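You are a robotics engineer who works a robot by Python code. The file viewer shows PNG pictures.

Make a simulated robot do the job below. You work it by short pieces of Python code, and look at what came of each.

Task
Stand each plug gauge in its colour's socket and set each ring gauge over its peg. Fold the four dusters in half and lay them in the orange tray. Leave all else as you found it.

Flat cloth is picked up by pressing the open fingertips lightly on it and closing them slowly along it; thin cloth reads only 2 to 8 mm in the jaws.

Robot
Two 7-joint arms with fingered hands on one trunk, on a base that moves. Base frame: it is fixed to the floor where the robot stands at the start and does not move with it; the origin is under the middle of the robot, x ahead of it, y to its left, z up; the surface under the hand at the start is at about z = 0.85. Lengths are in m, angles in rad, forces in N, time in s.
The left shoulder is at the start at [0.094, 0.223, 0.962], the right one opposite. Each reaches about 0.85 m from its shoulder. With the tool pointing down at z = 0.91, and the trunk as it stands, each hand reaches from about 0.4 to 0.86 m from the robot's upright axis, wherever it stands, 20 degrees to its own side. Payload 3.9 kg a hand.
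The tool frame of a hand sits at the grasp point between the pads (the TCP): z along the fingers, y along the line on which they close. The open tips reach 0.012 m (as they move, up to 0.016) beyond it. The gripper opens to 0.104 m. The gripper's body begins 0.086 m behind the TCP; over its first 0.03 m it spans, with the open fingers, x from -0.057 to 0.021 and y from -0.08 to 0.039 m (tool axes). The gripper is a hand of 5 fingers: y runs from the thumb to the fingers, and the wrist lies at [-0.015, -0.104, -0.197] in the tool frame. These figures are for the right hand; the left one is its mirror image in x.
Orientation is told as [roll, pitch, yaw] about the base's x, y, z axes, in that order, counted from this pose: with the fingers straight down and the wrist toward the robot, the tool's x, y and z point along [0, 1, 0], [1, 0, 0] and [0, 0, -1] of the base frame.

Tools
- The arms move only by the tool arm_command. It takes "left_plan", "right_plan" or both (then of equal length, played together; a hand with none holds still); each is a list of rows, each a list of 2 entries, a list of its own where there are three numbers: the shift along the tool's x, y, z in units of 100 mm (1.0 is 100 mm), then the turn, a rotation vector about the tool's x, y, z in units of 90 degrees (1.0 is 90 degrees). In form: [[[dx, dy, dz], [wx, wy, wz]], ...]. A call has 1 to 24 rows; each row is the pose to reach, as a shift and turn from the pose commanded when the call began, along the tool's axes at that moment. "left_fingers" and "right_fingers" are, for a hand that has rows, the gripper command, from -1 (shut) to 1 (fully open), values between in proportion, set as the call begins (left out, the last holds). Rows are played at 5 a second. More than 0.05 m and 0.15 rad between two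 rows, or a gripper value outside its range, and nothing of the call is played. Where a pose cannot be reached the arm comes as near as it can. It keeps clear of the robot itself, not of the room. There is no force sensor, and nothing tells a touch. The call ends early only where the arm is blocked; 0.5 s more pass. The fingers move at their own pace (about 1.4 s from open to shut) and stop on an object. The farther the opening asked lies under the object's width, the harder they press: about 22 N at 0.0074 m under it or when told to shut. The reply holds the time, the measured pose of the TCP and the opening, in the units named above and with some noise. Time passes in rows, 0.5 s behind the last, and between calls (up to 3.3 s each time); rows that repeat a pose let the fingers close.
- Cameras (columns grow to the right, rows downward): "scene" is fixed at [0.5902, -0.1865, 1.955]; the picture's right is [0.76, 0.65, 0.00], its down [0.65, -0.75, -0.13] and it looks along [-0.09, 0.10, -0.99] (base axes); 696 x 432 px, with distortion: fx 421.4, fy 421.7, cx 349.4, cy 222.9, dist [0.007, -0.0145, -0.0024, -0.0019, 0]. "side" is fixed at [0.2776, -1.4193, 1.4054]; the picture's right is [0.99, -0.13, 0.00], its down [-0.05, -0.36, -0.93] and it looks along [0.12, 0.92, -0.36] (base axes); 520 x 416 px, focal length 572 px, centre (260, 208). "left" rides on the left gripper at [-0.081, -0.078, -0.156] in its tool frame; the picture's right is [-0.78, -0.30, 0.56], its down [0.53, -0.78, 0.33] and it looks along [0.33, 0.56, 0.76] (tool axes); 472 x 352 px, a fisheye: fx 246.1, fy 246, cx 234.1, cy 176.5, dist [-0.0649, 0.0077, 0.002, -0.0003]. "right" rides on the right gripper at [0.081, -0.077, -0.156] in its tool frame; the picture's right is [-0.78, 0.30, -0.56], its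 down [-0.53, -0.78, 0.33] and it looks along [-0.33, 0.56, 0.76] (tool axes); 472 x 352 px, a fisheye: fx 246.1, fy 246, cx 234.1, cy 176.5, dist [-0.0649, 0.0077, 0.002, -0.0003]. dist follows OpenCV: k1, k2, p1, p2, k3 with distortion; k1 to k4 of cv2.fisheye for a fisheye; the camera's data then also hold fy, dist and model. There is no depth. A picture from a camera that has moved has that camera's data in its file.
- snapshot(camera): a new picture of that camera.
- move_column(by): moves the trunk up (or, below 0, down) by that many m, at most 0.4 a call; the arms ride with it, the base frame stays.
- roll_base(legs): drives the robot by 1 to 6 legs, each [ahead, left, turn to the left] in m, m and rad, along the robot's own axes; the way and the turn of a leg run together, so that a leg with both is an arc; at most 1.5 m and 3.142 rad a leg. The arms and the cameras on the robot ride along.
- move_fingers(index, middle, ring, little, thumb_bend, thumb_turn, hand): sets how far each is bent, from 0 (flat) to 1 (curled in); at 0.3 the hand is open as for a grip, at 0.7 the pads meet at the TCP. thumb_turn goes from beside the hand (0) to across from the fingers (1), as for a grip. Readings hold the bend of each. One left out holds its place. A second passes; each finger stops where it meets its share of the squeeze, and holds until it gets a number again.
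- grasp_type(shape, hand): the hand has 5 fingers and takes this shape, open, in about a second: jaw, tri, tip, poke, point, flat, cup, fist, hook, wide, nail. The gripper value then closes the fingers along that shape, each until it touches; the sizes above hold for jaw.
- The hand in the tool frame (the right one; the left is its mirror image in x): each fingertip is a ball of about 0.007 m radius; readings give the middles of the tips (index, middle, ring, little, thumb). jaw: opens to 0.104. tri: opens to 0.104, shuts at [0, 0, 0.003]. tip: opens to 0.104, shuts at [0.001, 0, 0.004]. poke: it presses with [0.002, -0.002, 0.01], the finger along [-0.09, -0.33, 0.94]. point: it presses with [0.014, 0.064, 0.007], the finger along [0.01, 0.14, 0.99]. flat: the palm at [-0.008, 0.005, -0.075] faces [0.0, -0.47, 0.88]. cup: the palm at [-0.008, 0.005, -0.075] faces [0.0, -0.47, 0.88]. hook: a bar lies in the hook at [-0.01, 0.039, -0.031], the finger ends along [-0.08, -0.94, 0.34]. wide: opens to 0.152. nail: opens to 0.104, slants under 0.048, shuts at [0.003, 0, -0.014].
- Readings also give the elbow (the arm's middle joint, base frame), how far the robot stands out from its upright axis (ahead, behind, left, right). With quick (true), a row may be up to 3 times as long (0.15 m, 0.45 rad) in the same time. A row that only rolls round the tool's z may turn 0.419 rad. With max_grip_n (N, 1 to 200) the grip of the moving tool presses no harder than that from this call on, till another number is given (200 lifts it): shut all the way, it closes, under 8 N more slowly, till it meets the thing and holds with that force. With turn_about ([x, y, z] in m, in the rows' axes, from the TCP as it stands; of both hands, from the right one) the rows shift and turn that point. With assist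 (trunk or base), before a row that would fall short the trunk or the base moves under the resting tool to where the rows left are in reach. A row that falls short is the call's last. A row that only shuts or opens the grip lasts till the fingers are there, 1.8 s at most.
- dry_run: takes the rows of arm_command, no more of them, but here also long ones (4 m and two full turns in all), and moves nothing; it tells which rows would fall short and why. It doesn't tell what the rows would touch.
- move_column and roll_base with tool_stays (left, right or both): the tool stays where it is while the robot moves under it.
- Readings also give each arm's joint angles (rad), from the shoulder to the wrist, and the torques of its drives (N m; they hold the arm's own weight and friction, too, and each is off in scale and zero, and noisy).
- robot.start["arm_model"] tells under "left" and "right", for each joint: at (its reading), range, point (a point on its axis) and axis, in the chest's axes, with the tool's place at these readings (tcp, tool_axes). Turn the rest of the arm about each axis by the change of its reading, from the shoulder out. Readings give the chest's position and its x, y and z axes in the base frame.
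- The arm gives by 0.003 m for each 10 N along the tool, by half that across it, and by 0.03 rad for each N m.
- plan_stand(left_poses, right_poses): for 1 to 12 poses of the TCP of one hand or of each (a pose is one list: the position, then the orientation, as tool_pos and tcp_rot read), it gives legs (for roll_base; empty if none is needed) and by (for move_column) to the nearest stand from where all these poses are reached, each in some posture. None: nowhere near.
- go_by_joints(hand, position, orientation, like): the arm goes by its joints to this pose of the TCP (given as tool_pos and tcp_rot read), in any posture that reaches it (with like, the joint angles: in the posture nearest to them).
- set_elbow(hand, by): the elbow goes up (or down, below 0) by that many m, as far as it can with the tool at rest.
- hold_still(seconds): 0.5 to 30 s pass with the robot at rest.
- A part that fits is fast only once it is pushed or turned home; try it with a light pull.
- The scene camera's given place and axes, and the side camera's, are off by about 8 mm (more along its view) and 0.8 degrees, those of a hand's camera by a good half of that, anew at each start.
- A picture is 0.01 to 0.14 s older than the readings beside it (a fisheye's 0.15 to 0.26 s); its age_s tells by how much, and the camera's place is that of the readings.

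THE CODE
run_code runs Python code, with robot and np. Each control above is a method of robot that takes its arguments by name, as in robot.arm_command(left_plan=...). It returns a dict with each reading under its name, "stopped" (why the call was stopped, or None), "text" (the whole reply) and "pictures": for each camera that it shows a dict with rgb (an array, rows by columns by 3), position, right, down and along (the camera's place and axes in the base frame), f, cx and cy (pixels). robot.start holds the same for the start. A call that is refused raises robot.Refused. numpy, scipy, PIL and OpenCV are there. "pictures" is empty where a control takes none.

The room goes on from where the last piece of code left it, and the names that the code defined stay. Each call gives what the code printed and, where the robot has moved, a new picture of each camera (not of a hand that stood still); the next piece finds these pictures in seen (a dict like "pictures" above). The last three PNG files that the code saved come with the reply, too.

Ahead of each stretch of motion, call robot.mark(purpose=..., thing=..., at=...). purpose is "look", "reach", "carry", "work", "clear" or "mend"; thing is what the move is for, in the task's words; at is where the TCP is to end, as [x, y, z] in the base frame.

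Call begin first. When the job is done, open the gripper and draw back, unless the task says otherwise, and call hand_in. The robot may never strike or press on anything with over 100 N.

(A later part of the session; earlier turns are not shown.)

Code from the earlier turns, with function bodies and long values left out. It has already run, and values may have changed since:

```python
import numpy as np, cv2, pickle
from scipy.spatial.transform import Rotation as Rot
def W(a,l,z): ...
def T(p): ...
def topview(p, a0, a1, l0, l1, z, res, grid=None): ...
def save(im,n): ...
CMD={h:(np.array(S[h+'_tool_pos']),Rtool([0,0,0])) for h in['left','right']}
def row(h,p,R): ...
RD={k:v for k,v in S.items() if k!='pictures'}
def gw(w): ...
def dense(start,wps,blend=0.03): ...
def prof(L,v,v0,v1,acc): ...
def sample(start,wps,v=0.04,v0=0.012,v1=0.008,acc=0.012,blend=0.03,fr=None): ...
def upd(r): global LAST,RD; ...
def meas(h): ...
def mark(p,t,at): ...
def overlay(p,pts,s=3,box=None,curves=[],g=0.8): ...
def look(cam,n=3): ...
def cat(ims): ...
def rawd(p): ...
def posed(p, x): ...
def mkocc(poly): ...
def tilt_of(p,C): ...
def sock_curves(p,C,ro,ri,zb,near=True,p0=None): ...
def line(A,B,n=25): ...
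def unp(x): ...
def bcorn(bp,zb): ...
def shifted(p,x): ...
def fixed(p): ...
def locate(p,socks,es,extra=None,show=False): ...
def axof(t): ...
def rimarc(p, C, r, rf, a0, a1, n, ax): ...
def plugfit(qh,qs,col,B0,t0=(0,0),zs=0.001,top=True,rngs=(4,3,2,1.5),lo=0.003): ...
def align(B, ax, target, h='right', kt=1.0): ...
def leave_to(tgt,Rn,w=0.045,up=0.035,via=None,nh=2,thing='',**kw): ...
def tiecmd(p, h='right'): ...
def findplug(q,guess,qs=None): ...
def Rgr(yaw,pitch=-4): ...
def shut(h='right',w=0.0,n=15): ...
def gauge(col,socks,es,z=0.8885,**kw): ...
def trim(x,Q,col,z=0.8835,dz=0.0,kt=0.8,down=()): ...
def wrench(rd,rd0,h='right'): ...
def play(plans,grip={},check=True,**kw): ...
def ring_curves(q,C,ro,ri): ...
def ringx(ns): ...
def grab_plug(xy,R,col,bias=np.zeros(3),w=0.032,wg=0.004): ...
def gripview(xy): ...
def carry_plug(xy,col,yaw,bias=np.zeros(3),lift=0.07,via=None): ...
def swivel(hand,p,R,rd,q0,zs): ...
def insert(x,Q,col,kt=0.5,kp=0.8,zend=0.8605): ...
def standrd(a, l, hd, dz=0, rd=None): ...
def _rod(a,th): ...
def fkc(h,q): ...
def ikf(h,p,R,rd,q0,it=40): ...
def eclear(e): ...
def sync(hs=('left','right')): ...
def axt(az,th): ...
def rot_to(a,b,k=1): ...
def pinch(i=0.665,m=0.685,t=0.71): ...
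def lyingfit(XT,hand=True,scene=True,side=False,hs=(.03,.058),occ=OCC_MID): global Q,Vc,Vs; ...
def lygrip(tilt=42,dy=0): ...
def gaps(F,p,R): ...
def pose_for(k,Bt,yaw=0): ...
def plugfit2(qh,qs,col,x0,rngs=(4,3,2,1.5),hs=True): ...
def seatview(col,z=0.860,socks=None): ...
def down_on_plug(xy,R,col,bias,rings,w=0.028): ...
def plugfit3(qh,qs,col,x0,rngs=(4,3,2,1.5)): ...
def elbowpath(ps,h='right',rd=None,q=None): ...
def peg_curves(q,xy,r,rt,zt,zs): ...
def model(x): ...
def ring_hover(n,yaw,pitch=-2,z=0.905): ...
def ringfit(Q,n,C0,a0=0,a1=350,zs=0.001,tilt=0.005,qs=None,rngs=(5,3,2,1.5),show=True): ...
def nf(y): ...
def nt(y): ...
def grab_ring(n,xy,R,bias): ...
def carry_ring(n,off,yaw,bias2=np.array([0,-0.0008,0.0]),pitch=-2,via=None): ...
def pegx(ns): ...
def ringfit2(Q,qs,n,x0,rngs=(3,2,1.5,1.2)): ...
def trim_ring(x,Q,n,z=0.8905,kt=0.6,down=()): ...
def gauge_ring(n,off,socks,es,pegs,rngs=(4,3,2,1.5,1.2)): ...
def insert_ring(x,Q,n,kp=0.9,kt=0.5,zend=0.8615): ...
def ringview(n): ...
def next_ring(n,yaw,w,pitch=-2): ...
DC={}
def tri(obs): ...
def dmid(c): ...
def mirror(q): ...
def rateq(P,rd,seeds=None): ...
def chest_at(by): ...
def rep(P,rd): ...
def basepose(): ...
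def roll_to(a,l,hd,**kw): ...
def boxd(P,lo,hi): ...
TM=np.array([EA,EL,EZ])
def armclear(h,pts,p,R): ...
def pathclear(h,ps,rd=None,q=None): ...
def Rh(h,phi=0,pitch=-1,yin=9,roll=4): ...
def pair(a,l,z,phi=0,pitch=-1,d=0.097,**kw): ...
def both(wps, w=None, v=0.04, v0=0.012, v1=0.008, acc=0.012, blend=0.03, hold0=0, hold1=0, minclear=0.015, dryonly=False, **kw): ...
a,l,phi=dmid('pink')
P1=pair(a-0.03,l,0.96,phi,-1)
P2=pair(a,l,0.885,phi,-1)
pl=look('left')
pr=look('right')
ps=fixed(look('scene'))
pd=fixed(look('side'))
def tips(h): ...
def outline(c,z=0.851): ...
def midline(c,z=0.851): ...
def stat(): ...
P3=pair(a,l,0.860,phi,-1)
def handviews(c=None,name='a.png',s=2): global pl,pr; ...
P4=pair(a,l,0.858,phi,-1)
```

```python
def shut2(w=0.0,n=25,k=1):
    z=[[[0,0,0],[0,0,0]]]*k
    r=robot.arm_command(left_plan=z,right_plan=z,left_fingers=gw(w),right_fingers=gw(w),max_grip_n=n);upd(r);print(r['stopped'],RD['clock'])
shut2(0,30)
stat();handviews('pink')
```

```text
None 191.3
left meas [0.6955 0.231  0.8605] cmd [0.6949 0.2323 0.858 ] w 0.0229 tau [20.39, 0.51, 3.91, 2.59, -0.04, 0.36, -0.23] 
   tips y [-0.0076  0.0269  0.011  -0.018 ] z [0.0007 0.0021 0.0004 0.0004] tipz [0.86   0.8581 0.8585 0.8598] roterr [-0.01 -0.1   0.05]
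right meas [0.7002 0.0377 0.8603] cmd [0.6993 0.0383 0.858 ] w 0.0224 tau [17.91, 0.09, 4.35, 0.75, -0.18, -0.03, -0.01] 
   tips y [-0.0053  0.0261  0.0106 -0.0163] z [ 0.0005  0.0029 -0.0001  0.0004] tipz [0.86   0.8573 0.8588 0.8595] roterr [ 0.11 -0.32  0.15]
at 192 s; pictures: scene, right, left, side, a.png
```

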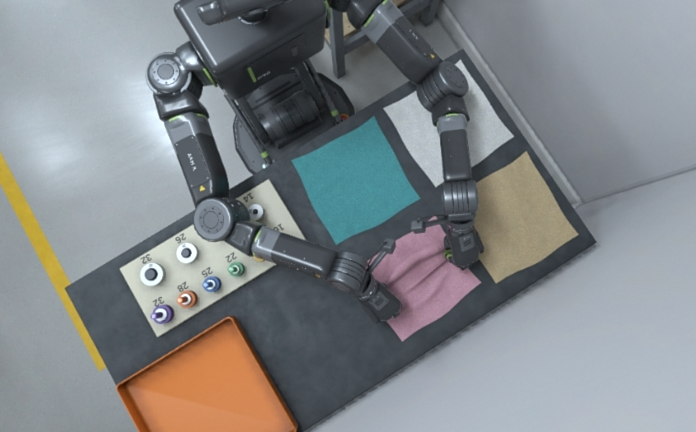

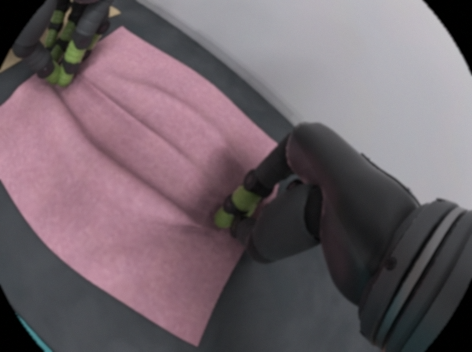

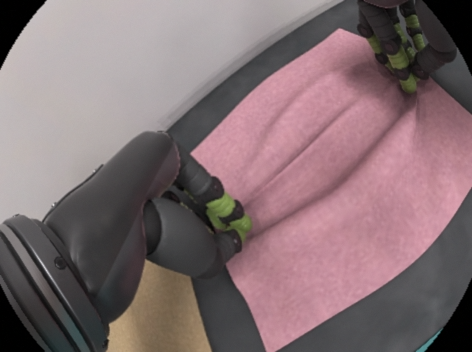

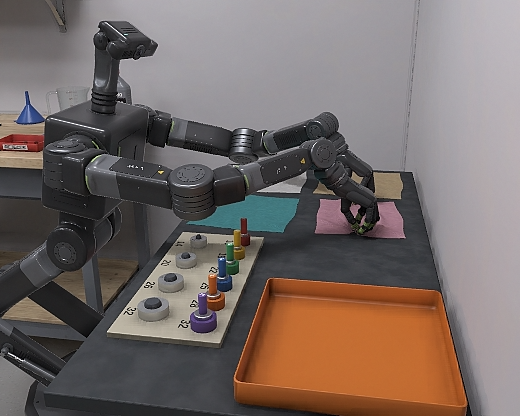

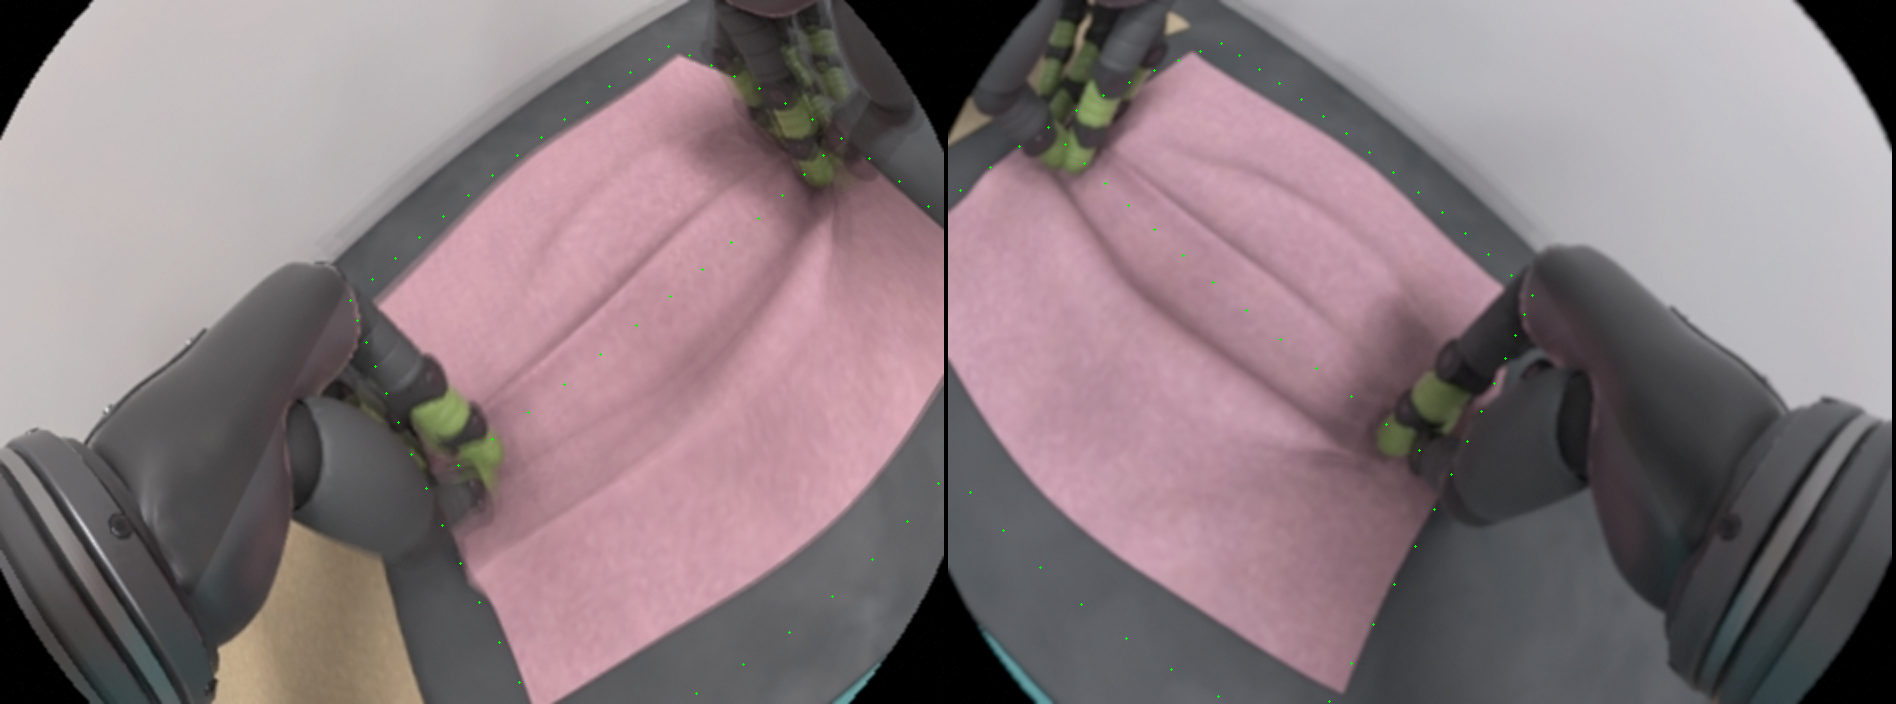

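```python
pl=look('left');pr=look('right');pd=fixed(look('side'));ps=fixed(look('scene'));stat()
save(cat([overlay(pl,[],5,(150,150,310,310)),overlay(pr,[],5,(160,150,320,310))]),'a.png')
save(cat([overlay(ps,[],5,(340,190,500,360)),overlay(pd,[],7,(300,150,420,250))]),'b.png')
```

```text
left meas [0.6955 0.231  0.8605] cmd [0.6949 0.2323 0.858 ] w 0.0229 tau [20.39, 0.51, 3.91, 2.59, -0.04, 0.36, -0.23] 
   tips y [-0.0076  0.0269  0.011  -0.018 ] z [0.0007 0.0021 0.0004 0.0004] tipz [0.86   0.8581 0.8585 0.8598] roterr [-0.01 -0.1   0.05]
right meas [0.7002 0.0377 0.8603] cmd [0.6993 0.0383 0.858 ] w 0.0224 tau [17.91, 0.09, 4.35, 0.75, -0.18, -0.03, -0.01] 
   tips y [-0.0053  0.0261  0.0106 -0.0163] z [ 0.0005  0.0029 -0.0001  0.0004] tipz [0.86   0.8573 0.8588 0.8595] roterr [ 0.11 -0.32  0.15]
at 192 s; pictures: a.png, b.png
```

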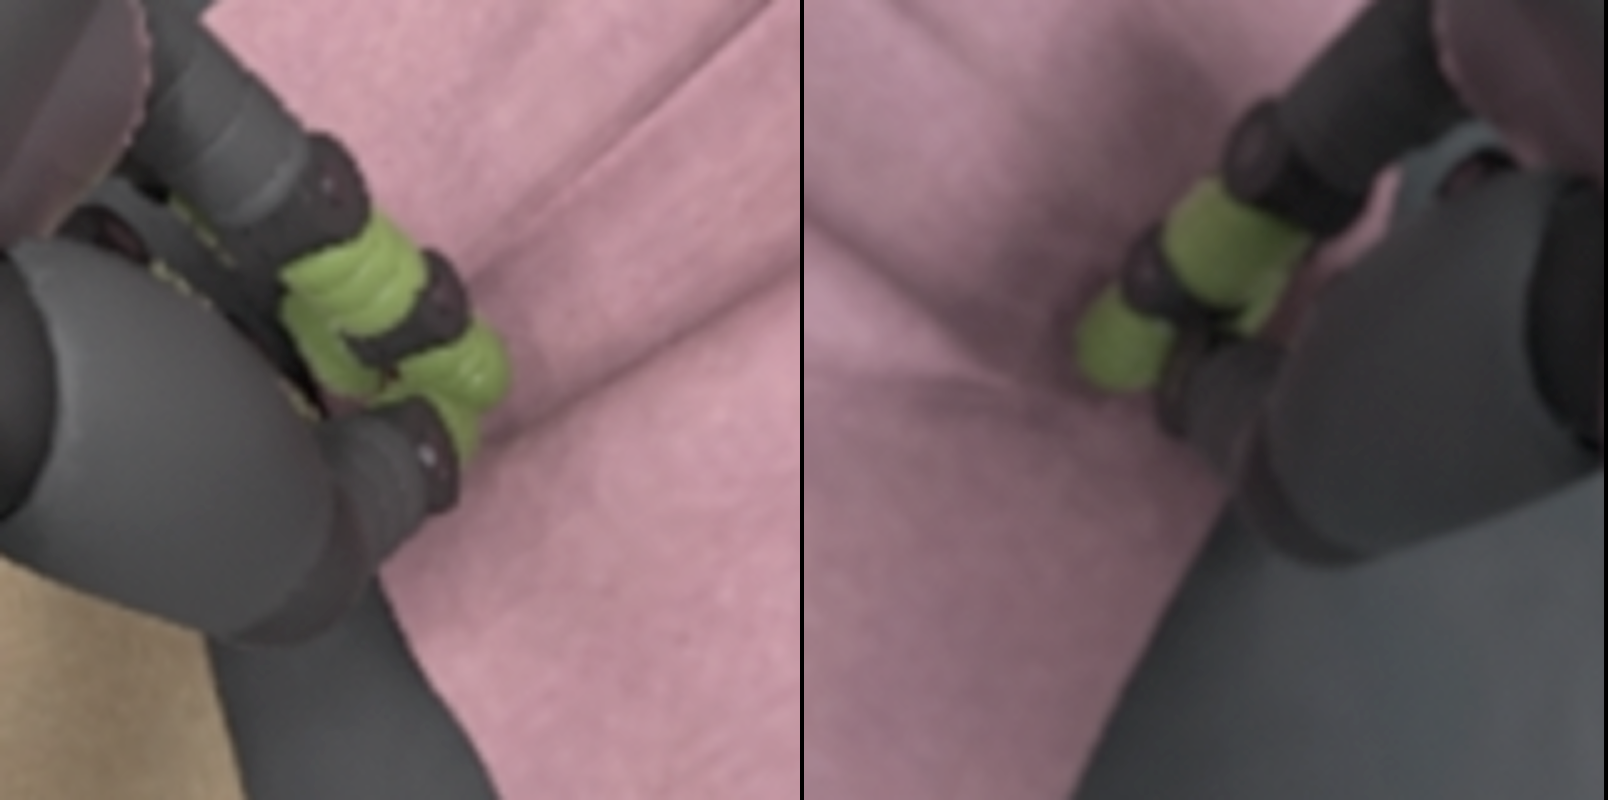

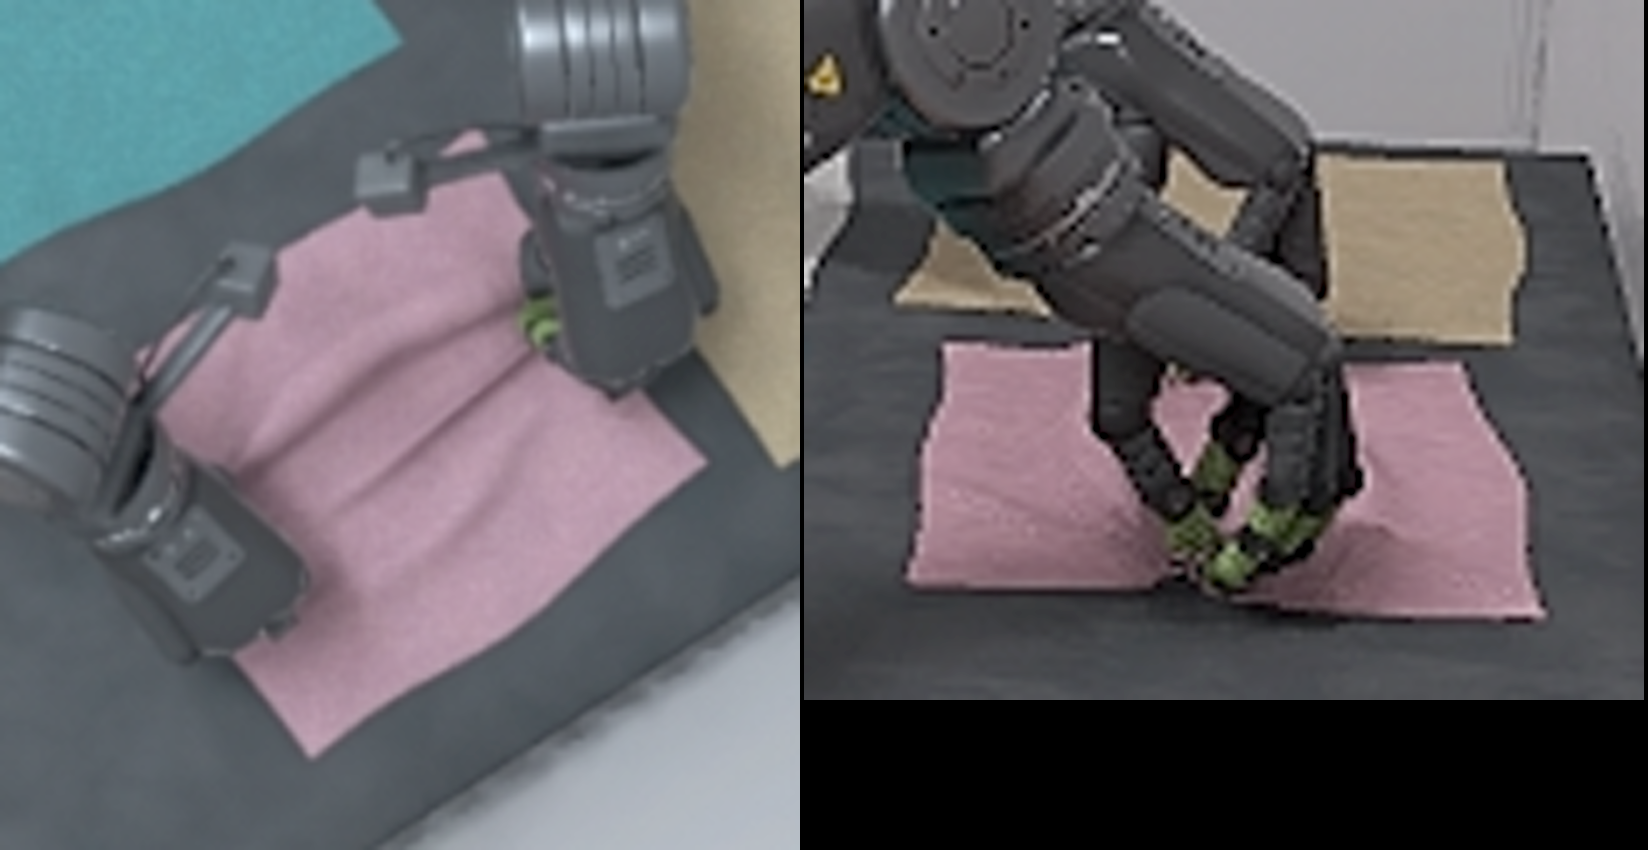

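```python
r=robot.snapshot(camera='side');print(r.keys());print(r['text'][:1500])
```

```text
dict_keys(['stopped', 'text', 'taken', 'pictures'])
taken
at 192 s; pictures: none, as the robot has not moved
```

```python
P5=pair(a,l,0.895,phi,-1)
mark('work','pink duster',pair(a,l,1.02,phi,-1)['right'][0])
r=both([P5],v=0.012,v0=0.003,v1=0.008,acc=0.003)
stat()
def views(bs=(320,170,520,370),bd=(280,110,440,270),ss=4,sd=5):
    global pl,pr,pd,ps
    pl=look('left');pr=look('right');pd=fixed(look('side'));ps=fixed(look('scene'))
    save(cat([overlay(pl,[],2),overlay(pr,[],2)]),'a.png')
    save(cat([overlay(ps,[],ss,bs),overlay(pd,[],sd,bd)]),'b.png')
views()
```

```text
left clear 0.052 ('table', 2) ik err 0.0 margin 0.74
right clear 0.042 ('plugs', 3) ik err 0.0 margin 0.64
left n 5 pos [0.732  0.0128 0.8967] err mm [-0.6  0.2  1.7] rot err [-0.04 -0.09  0.05] w 0.0046 elbow [0.347 0.413 0.974]
right n 5 pos [ 0.6781 -0.1742  0.896 ] err mm [-0.3 -0.5  1. ] rot err [-0.03 -0.21  0.09] w 0.0 elbow [ 0.352 -0.181  1.03 ]
left meas [0.6943 0.2323 0.8967] cmd [0.6949 0.2323 0.895 ] w 0.0046 tau [22.01, 0.94, 4.26, 3.39, -0.09, 0.79, -0.27] 
   tips y [-0.0029  0.0084 -0.0001 -0.007 ] z [ 0.0018  0.0008  0.0012 -0.0015] tipz [0.8952 0.8954 0.8937 0.8979] roterr [-0.01 -0.1   0.05]
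right meas [0.6991 0.0378 0.896 ] cmd [0.6993 0.0383 0.895 ] w 0.0 tau [20.47, 0.37, 5.37, 1.37, -0.29, 0.76, -0.01] 
   tips y [-0.0019  0.0088  0.0031 -0.0044] z [ 0.0036  0.003  -0.0003  0.0027] tipz [0.8927 0.8925 0.8945 0.8929] roterr [ 0.03 -0.21  0.09]
at 195 s; pictures: scene, right, left, side, a.png, b.png
```

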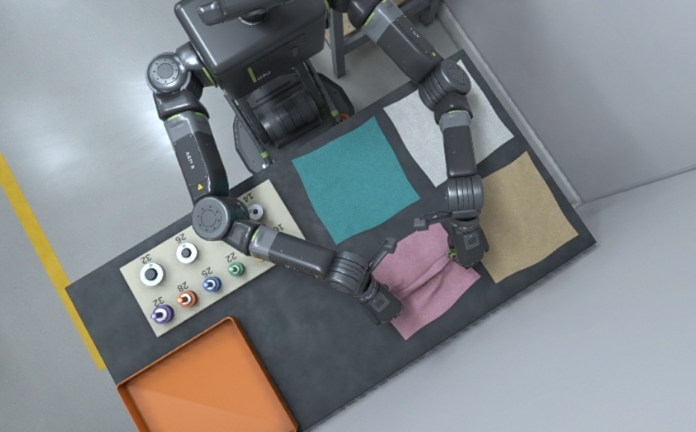

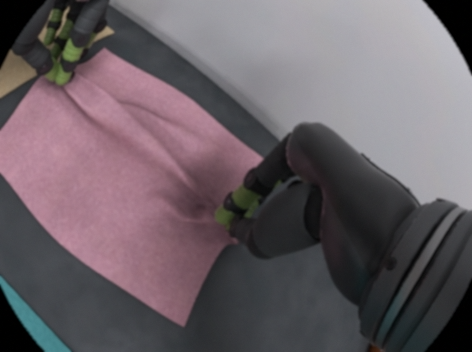

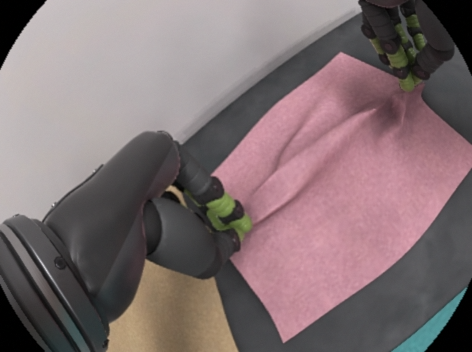

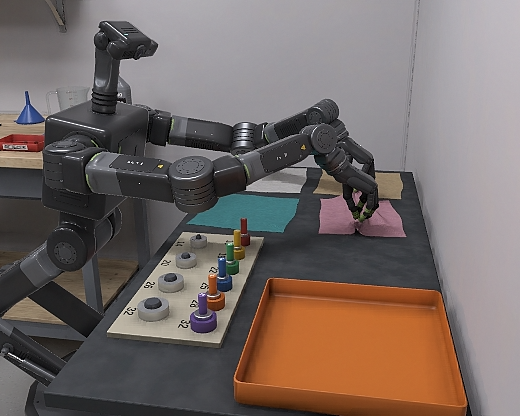

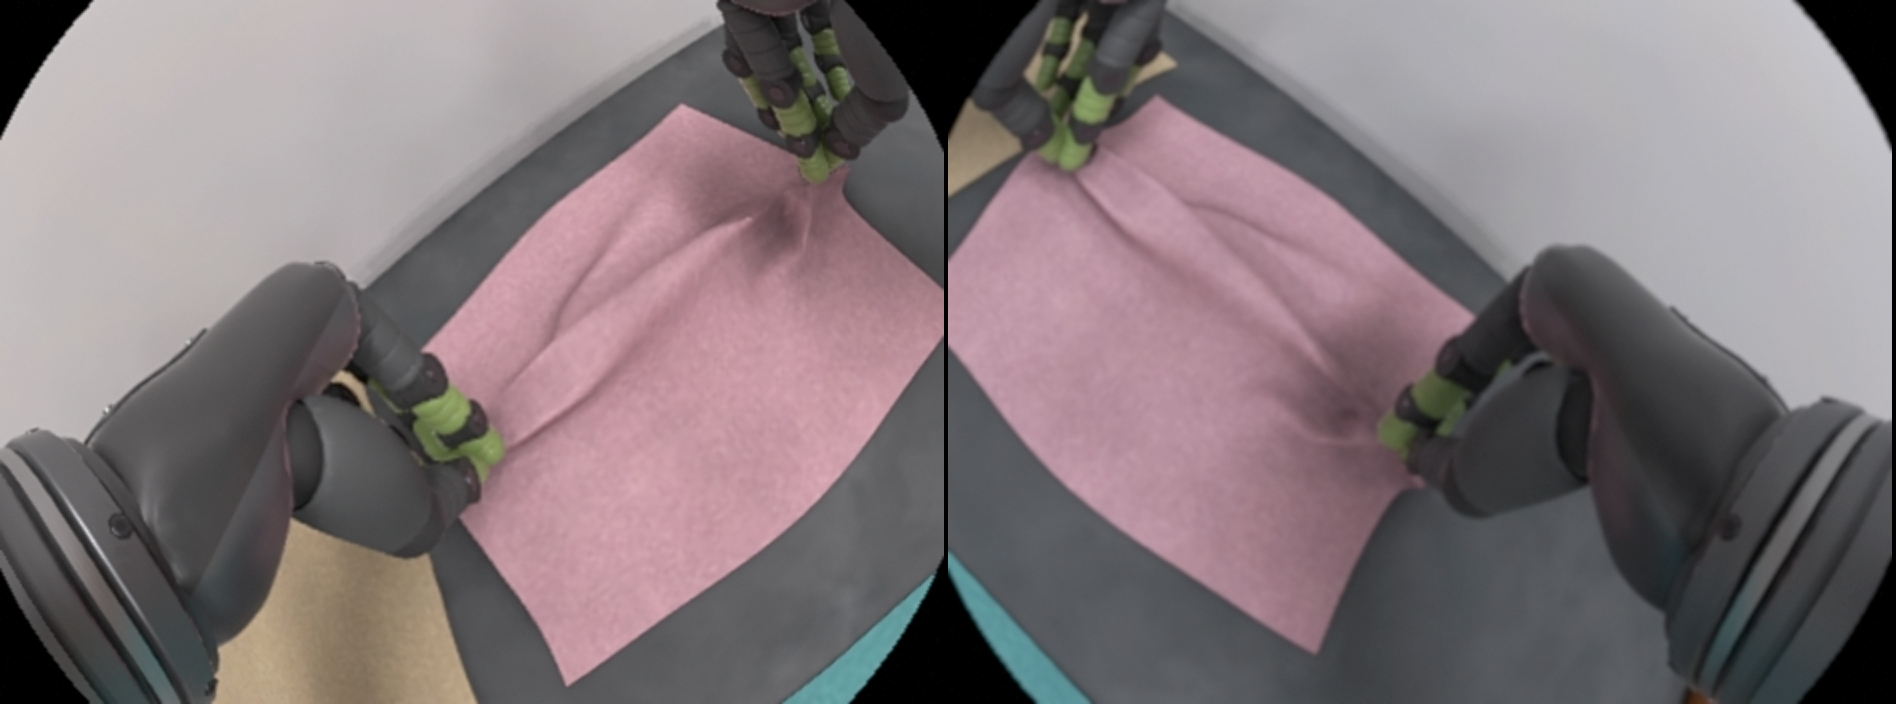

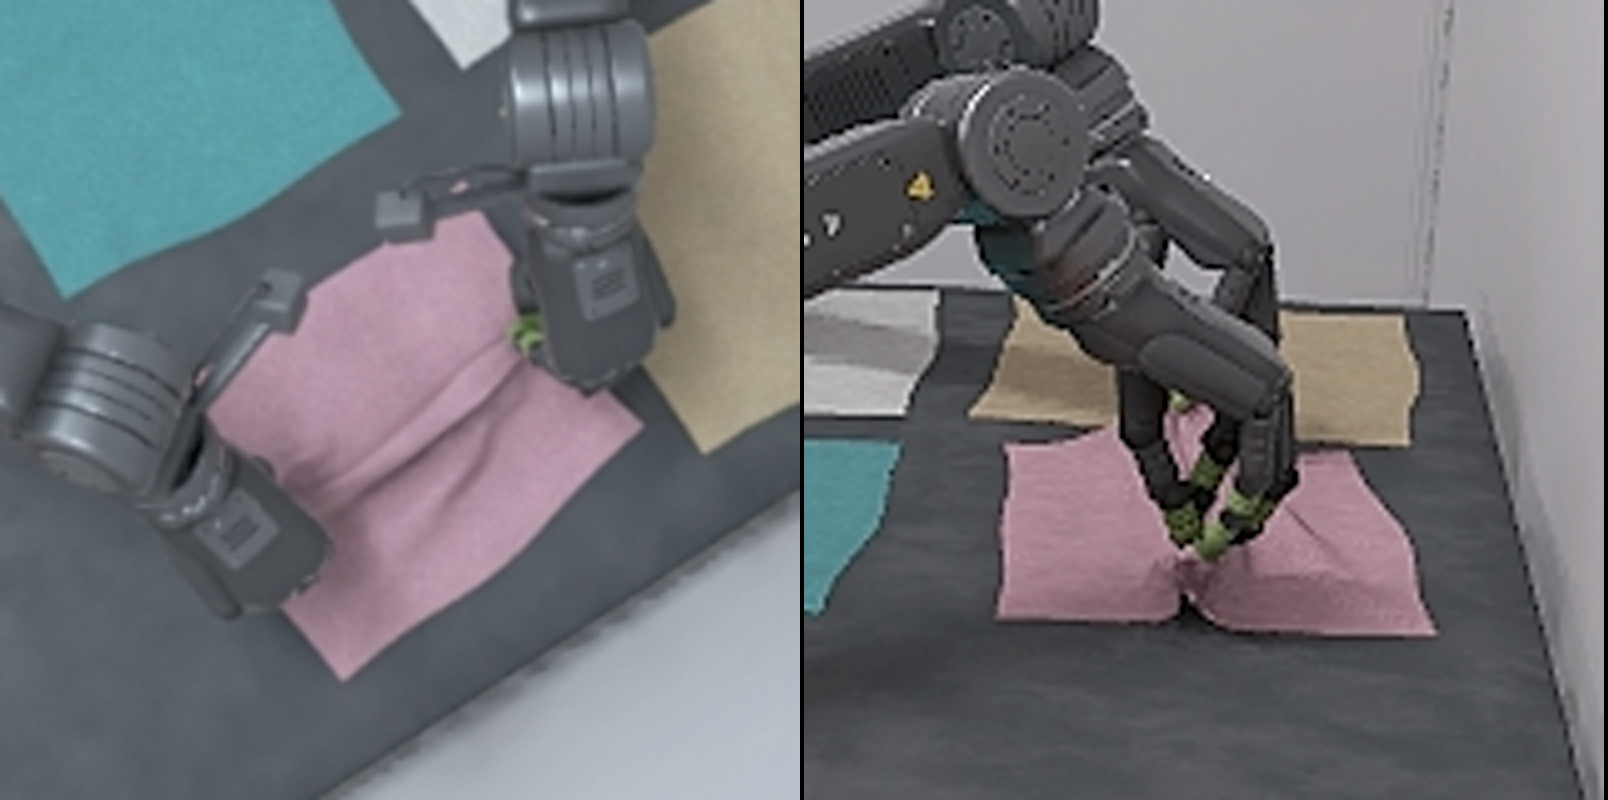

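```python
P6=pair(a,l,1.02,phi,-1)
r=both([P6],v=0.025,v0=0.01,v1=0.008,acc=0.006)
stat();views(bd=(280,90,440,250))
```

```text
left clear 0.076 ('table', 2) ik err 0.0 margin 0.63
right clear 0.062 ('plugs', 2) ik err 0.0 margin 0.55
left n 8 pos [0.7332 0.0122 1.0227] err mm [ 0.6 -0.4  2.7] rot err [-0.17 -0.1   0.04] w 0.0042 elbow [0.355 0.385 1.056]
right n 8 pos [ 0.679  -0.1732  1.021 ] err mm [0.6 0.5 1. ] rot err [-0.02 -0.1   0.09] w 0.0 elbow [ 0.352 -0.148  1.099]
left meas [0.6956 0.2321 1.0227] cmd [0.6949 0.2323 1.02  ] w 0.0042 tau [22.93, 0.31, 3.46, 3.0, -0.05, 0.86, -0.29] 
   tips y [-0.0029  0.0084 -0.0001 -0.007 ] z [ 0.0018  0.0008  0.0012 -0.0015] tipz [1.0212 1.0214 1.0196 1.0239] roterr [-0.13 -0.14  0.04]
right meas [0.6997 0.039  1.021 ] cmd [0.6993 0.0383 1.02  ] w 0.0 tau [21.27, -0.24, 4.43, 1.17, -0.28, 0.72, -0.02] 
   tips y [-0.0023  0.0087  0.0031  0.0043] z [ 0.002   0.0046 -0.0003 -0.0001] tipz [1.0194 1.0158 1.0195 1.021 ] roterr [ 0.01 -0.1   0.09]
at 197 s; pictures: scene, right, left, side, a.png, b.png
```

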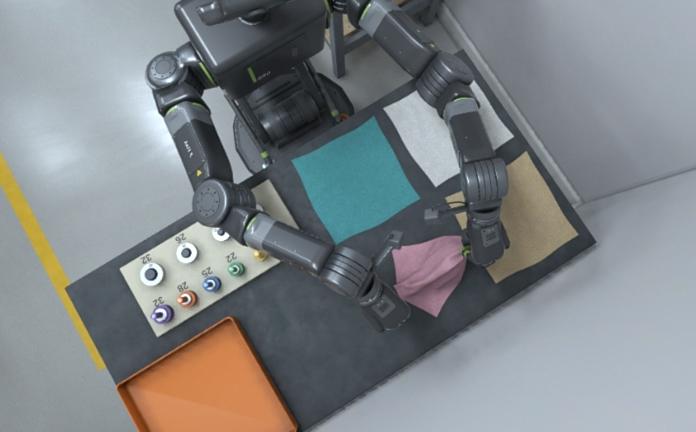

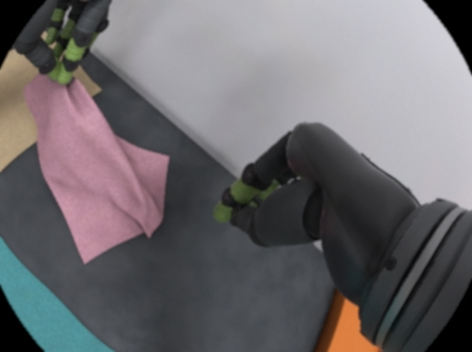

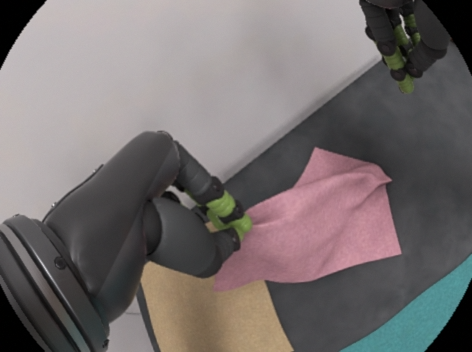

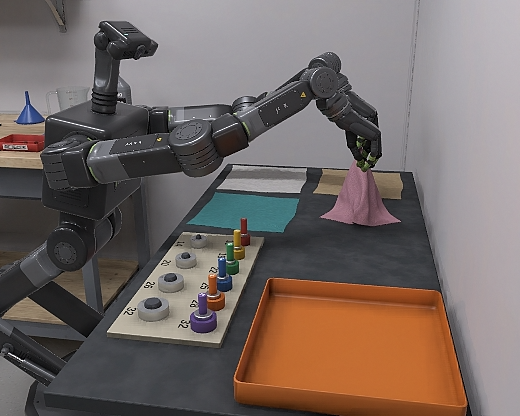

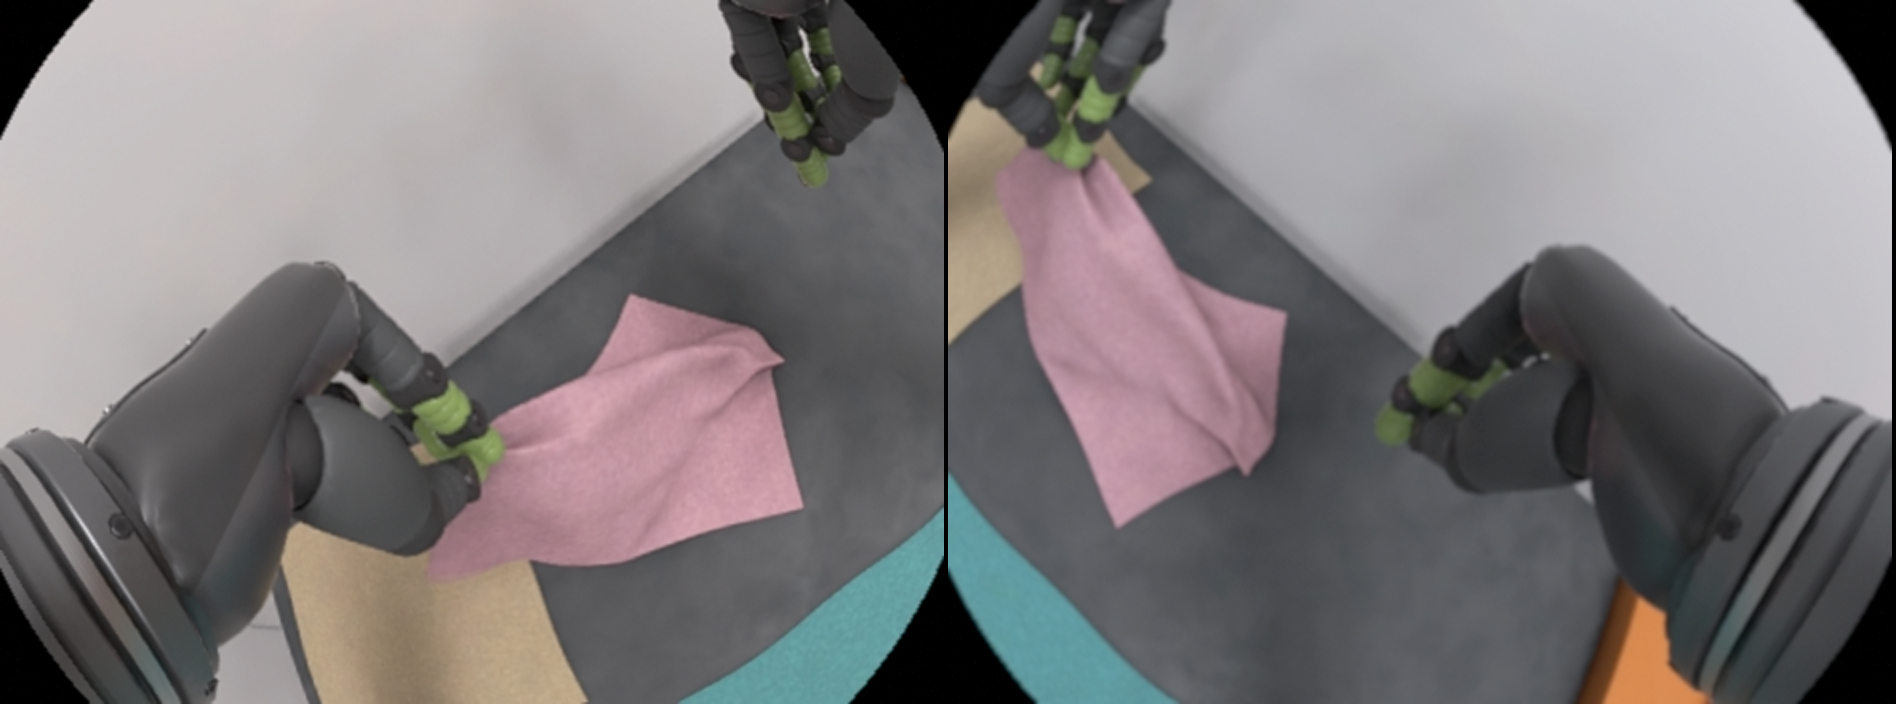

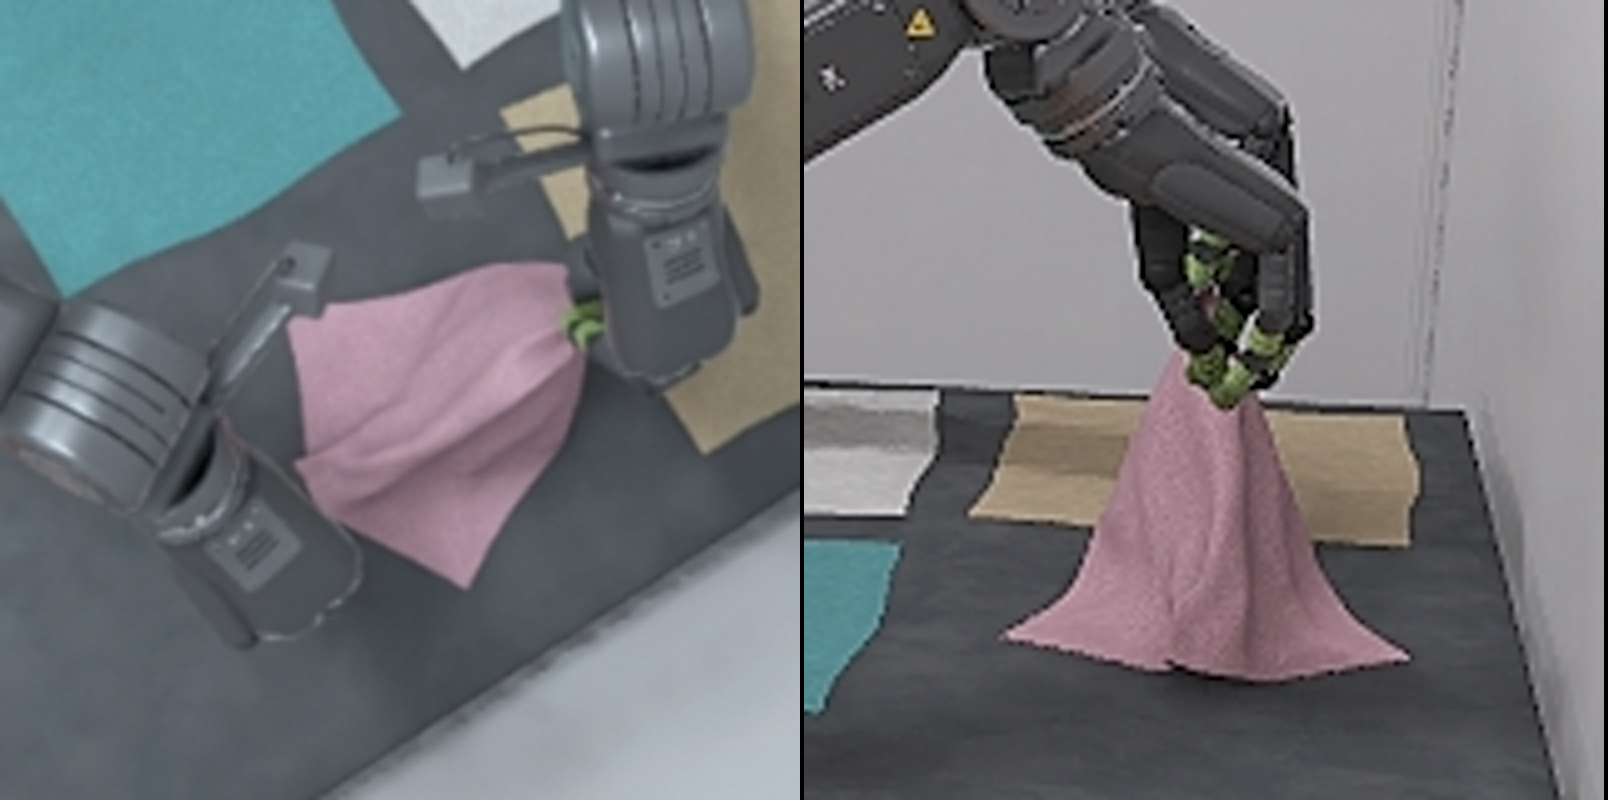

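```python
pl=look('left',6);pr=look('right',6)
save(cat([overlay(pr,[],7,(10,20,130,140),g=0.6),overlay(pl,[],7,(190,170,310,290),g=0.6)]),'a.png')
save(cat([overlay(pr,[],6,(60,130,200,280),g=0.9),overlay(pl,[],6,(280,130,420,280),g=0.9)]),'b.png')
save(topview(ps,0.55,0.87,-0.05,0.4,0.851,0.0005,0.05),'c.png')
print(RD['right_bend'],RD['left_bend'],RD['right_fingertips'],RD['left_fingertips'])
```

```text
[0.72, 0.68, 0.71, 0.71, 0.7, 1.0] [0.72, 0.71, 0.72, 0.72, 0.65, 1.0] [[0.0072, -0.0023, 0.002], [-0.0112, 0.0087, 0.0046], [-0.0275, 0.0031, -0.0003], [-0.0427, 0.006, -0.0118], [-0.0031, 0.0043, -0.0001]] [[-0.0057, -0.0029, 0.0018], [0.0104, 0.0084, 0.0008], [0.0272, -0.0001, 0.0012], [0.0427, 0.0019, -0.0117], [0.0018, -0.007, -0.0015]]
at 197 s; pictures: a.png, b.png, c.png
```

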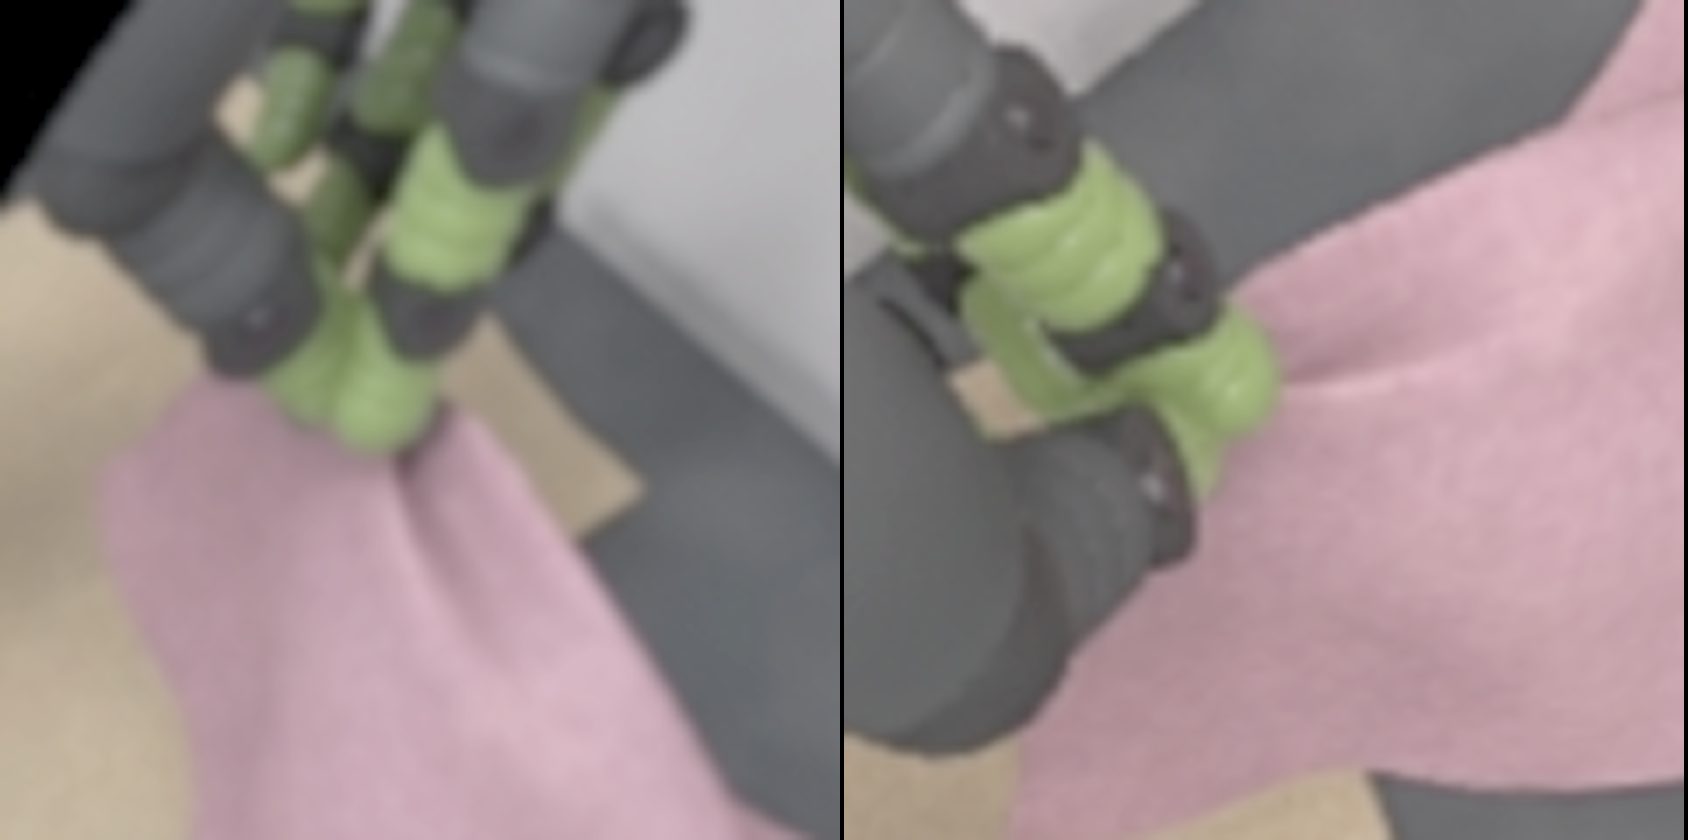

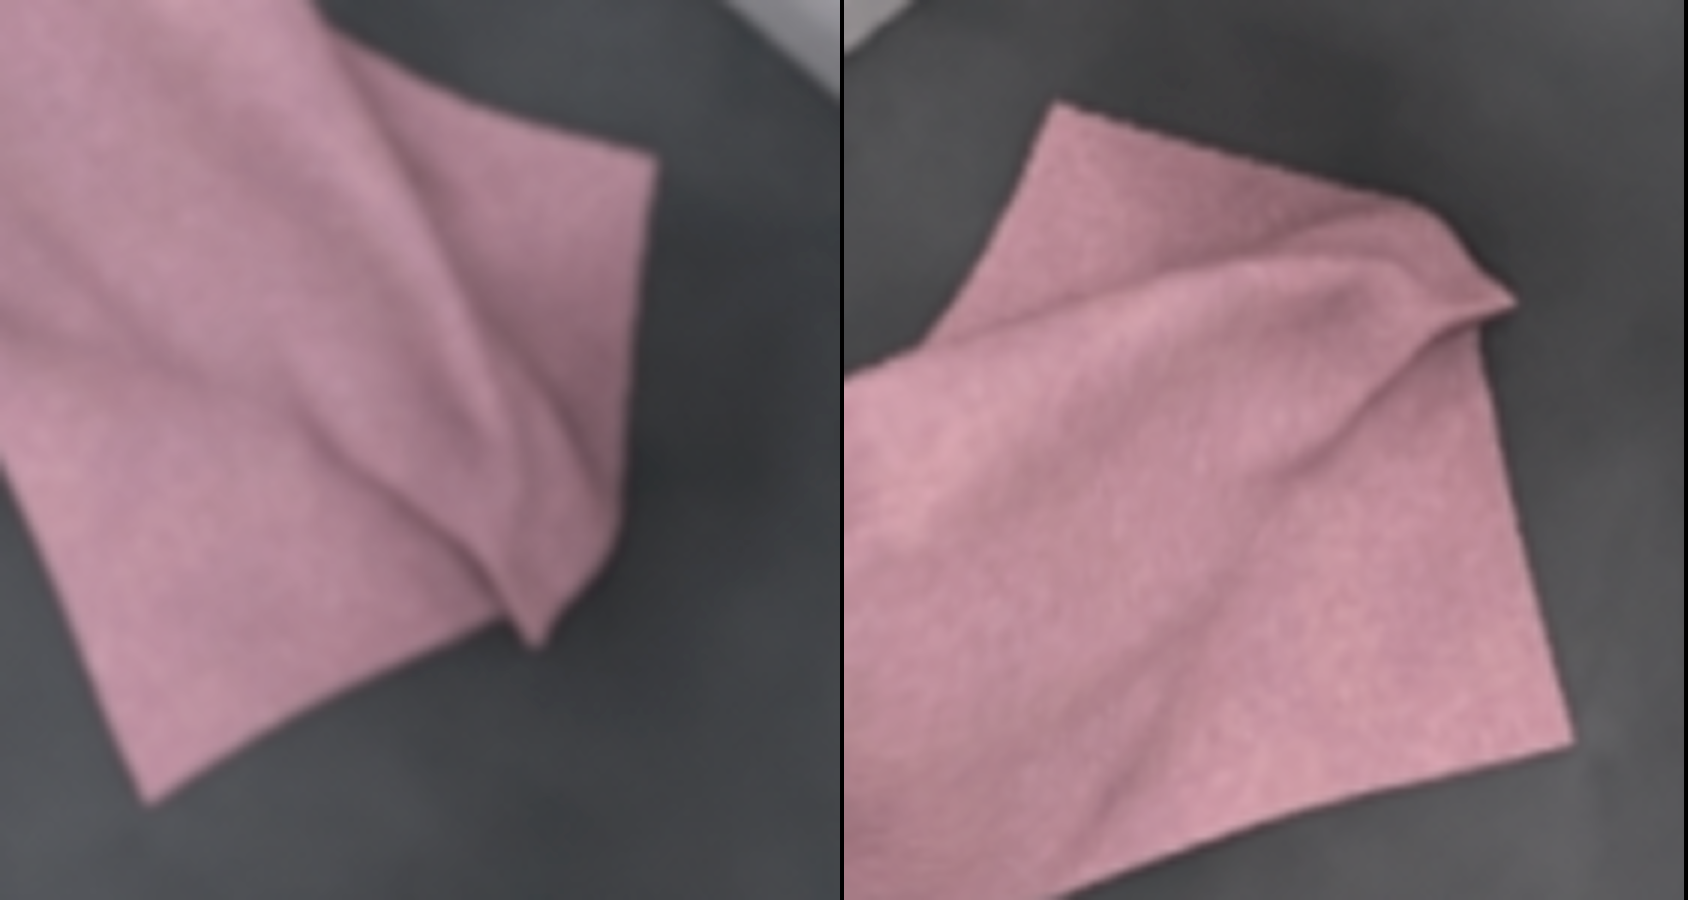

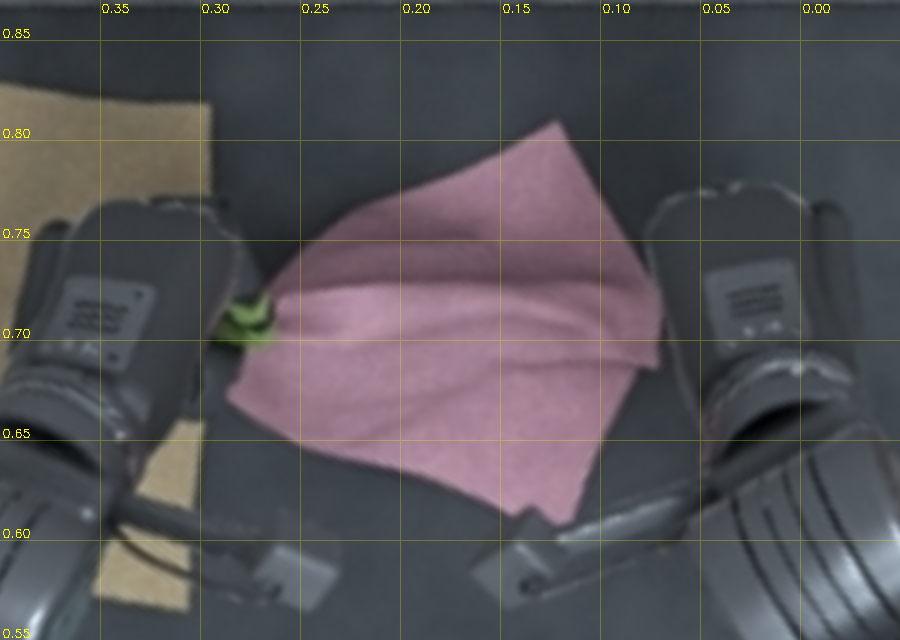

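```python
def both(wps,w=None,v=0.04,v0=0.012,v1=0.008,acc=0.012,blend=0.03,hold0=0,hold1=0,minclear=0.015,dryonly=False,**kw):
    Wp=wps if isinstance(wps,dict) else {h:[x[h] for x in wps] for h in('left','right')}
    L=max(dense(CMD[h],Wp[h],blend)[0][-1] for h in Wp);fr=prof(L,v,v0,v1,acc)
    plans={h:[CMD[h]]*hold0+sample(CMD[h],Wp[h],blend=blend,fr=fr) for h in Wp}
    for h in plans: plans[h]+=[plans[h][-1]]*hold1
    assert len(plans['left'])<=24,len(plans['left'])
    for h in plans:
        c=pathclear(h,plans[h]);print(h,'clear',c[0][0],c[0][1:],'ik err',c[1],'margin',c[2]);assert dryonly or c[0][0]>minclear
    if dryonly:
        print(robot.dry_run(**{h+'_plan':[row(h,p,R) for p,R in ps] for h,ps in plans.items()})['text'][:400]);return
    return play(plans,{} if w is None else w if isinstance(w,dict) else {'left':w,'right':w},**kw)
mark('mend','pink duster',W(0.708,0.103,0.86))
Rr=Rh('right',0,-1,9,0)
r=both({'left':[(W(0.697,0.272,0.948),CMD['left'][1])],'right':[(W(0.708,0.085,0.95),Rr),(W(0.708,0.10,0.91),Rr)]},w={'right':0.05},v=0.025,acc=0.008)
stat();views(bd=(280,110,440,270))
save(topview(ps,0.55,0.87,-0.05,0.4,0.851,0.0005,0.05),'c.png')
```

```text
left clear 0.122 ('table', 2) ik err 0.0 margin 0.56
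right clear 0.069 ('plugs', 2) ik err 0.0 margin 0.42
left n 7 pos [0.7483 0.0483 0.9501] err mm [ 1.8 -1.5  2.1] rot err [-0.17 -0.1   0.04] w 0.0042 elbow [0.347 0.422 1.004]
right n 7 pos [ 0.706  -0.1176  0.9117] err mm [ 0.7 -0.1  1.7] rot err [-0.24  0.05  0.01] w 0.0494 elbow [ 0.36  -0.107  1.048]
left meas [0.6991 0.2711 0.9501] cmd [0.697 0.272 0.948] w 0.0042 tau [22.15, 0.54, 3.76, 2.66, -0.05, 0.93, -0.18] 
   tips y [-0.0029  0.0084 -0.0001 -0.007 ] z [ 0.0018  0.0008  0.0012 -0.0015] tipz [0.9486 0.9488 0.947  0.9513] roterr [-0.13 -0.14  0.04]
right meas [0.7087 0.1001 0.9117] cmd [0.708 0.1   0.91 ] w 0.0494 tau [21.47, 0.23, 4.09, 0.99, -0.37, 0.7, -0.01] 
   tips y [ 0.0319  0.0319  0.0339 -0.0327] z [ 0.004   0.0039 -0.0003  0.0025] tipz [0.9082 0.9084 0.9128 0.9087] roterr [-0.24 -0.02  0.01]
at 200 s; pictures: scene, right, left, side, a.png, b.png, c.png
```

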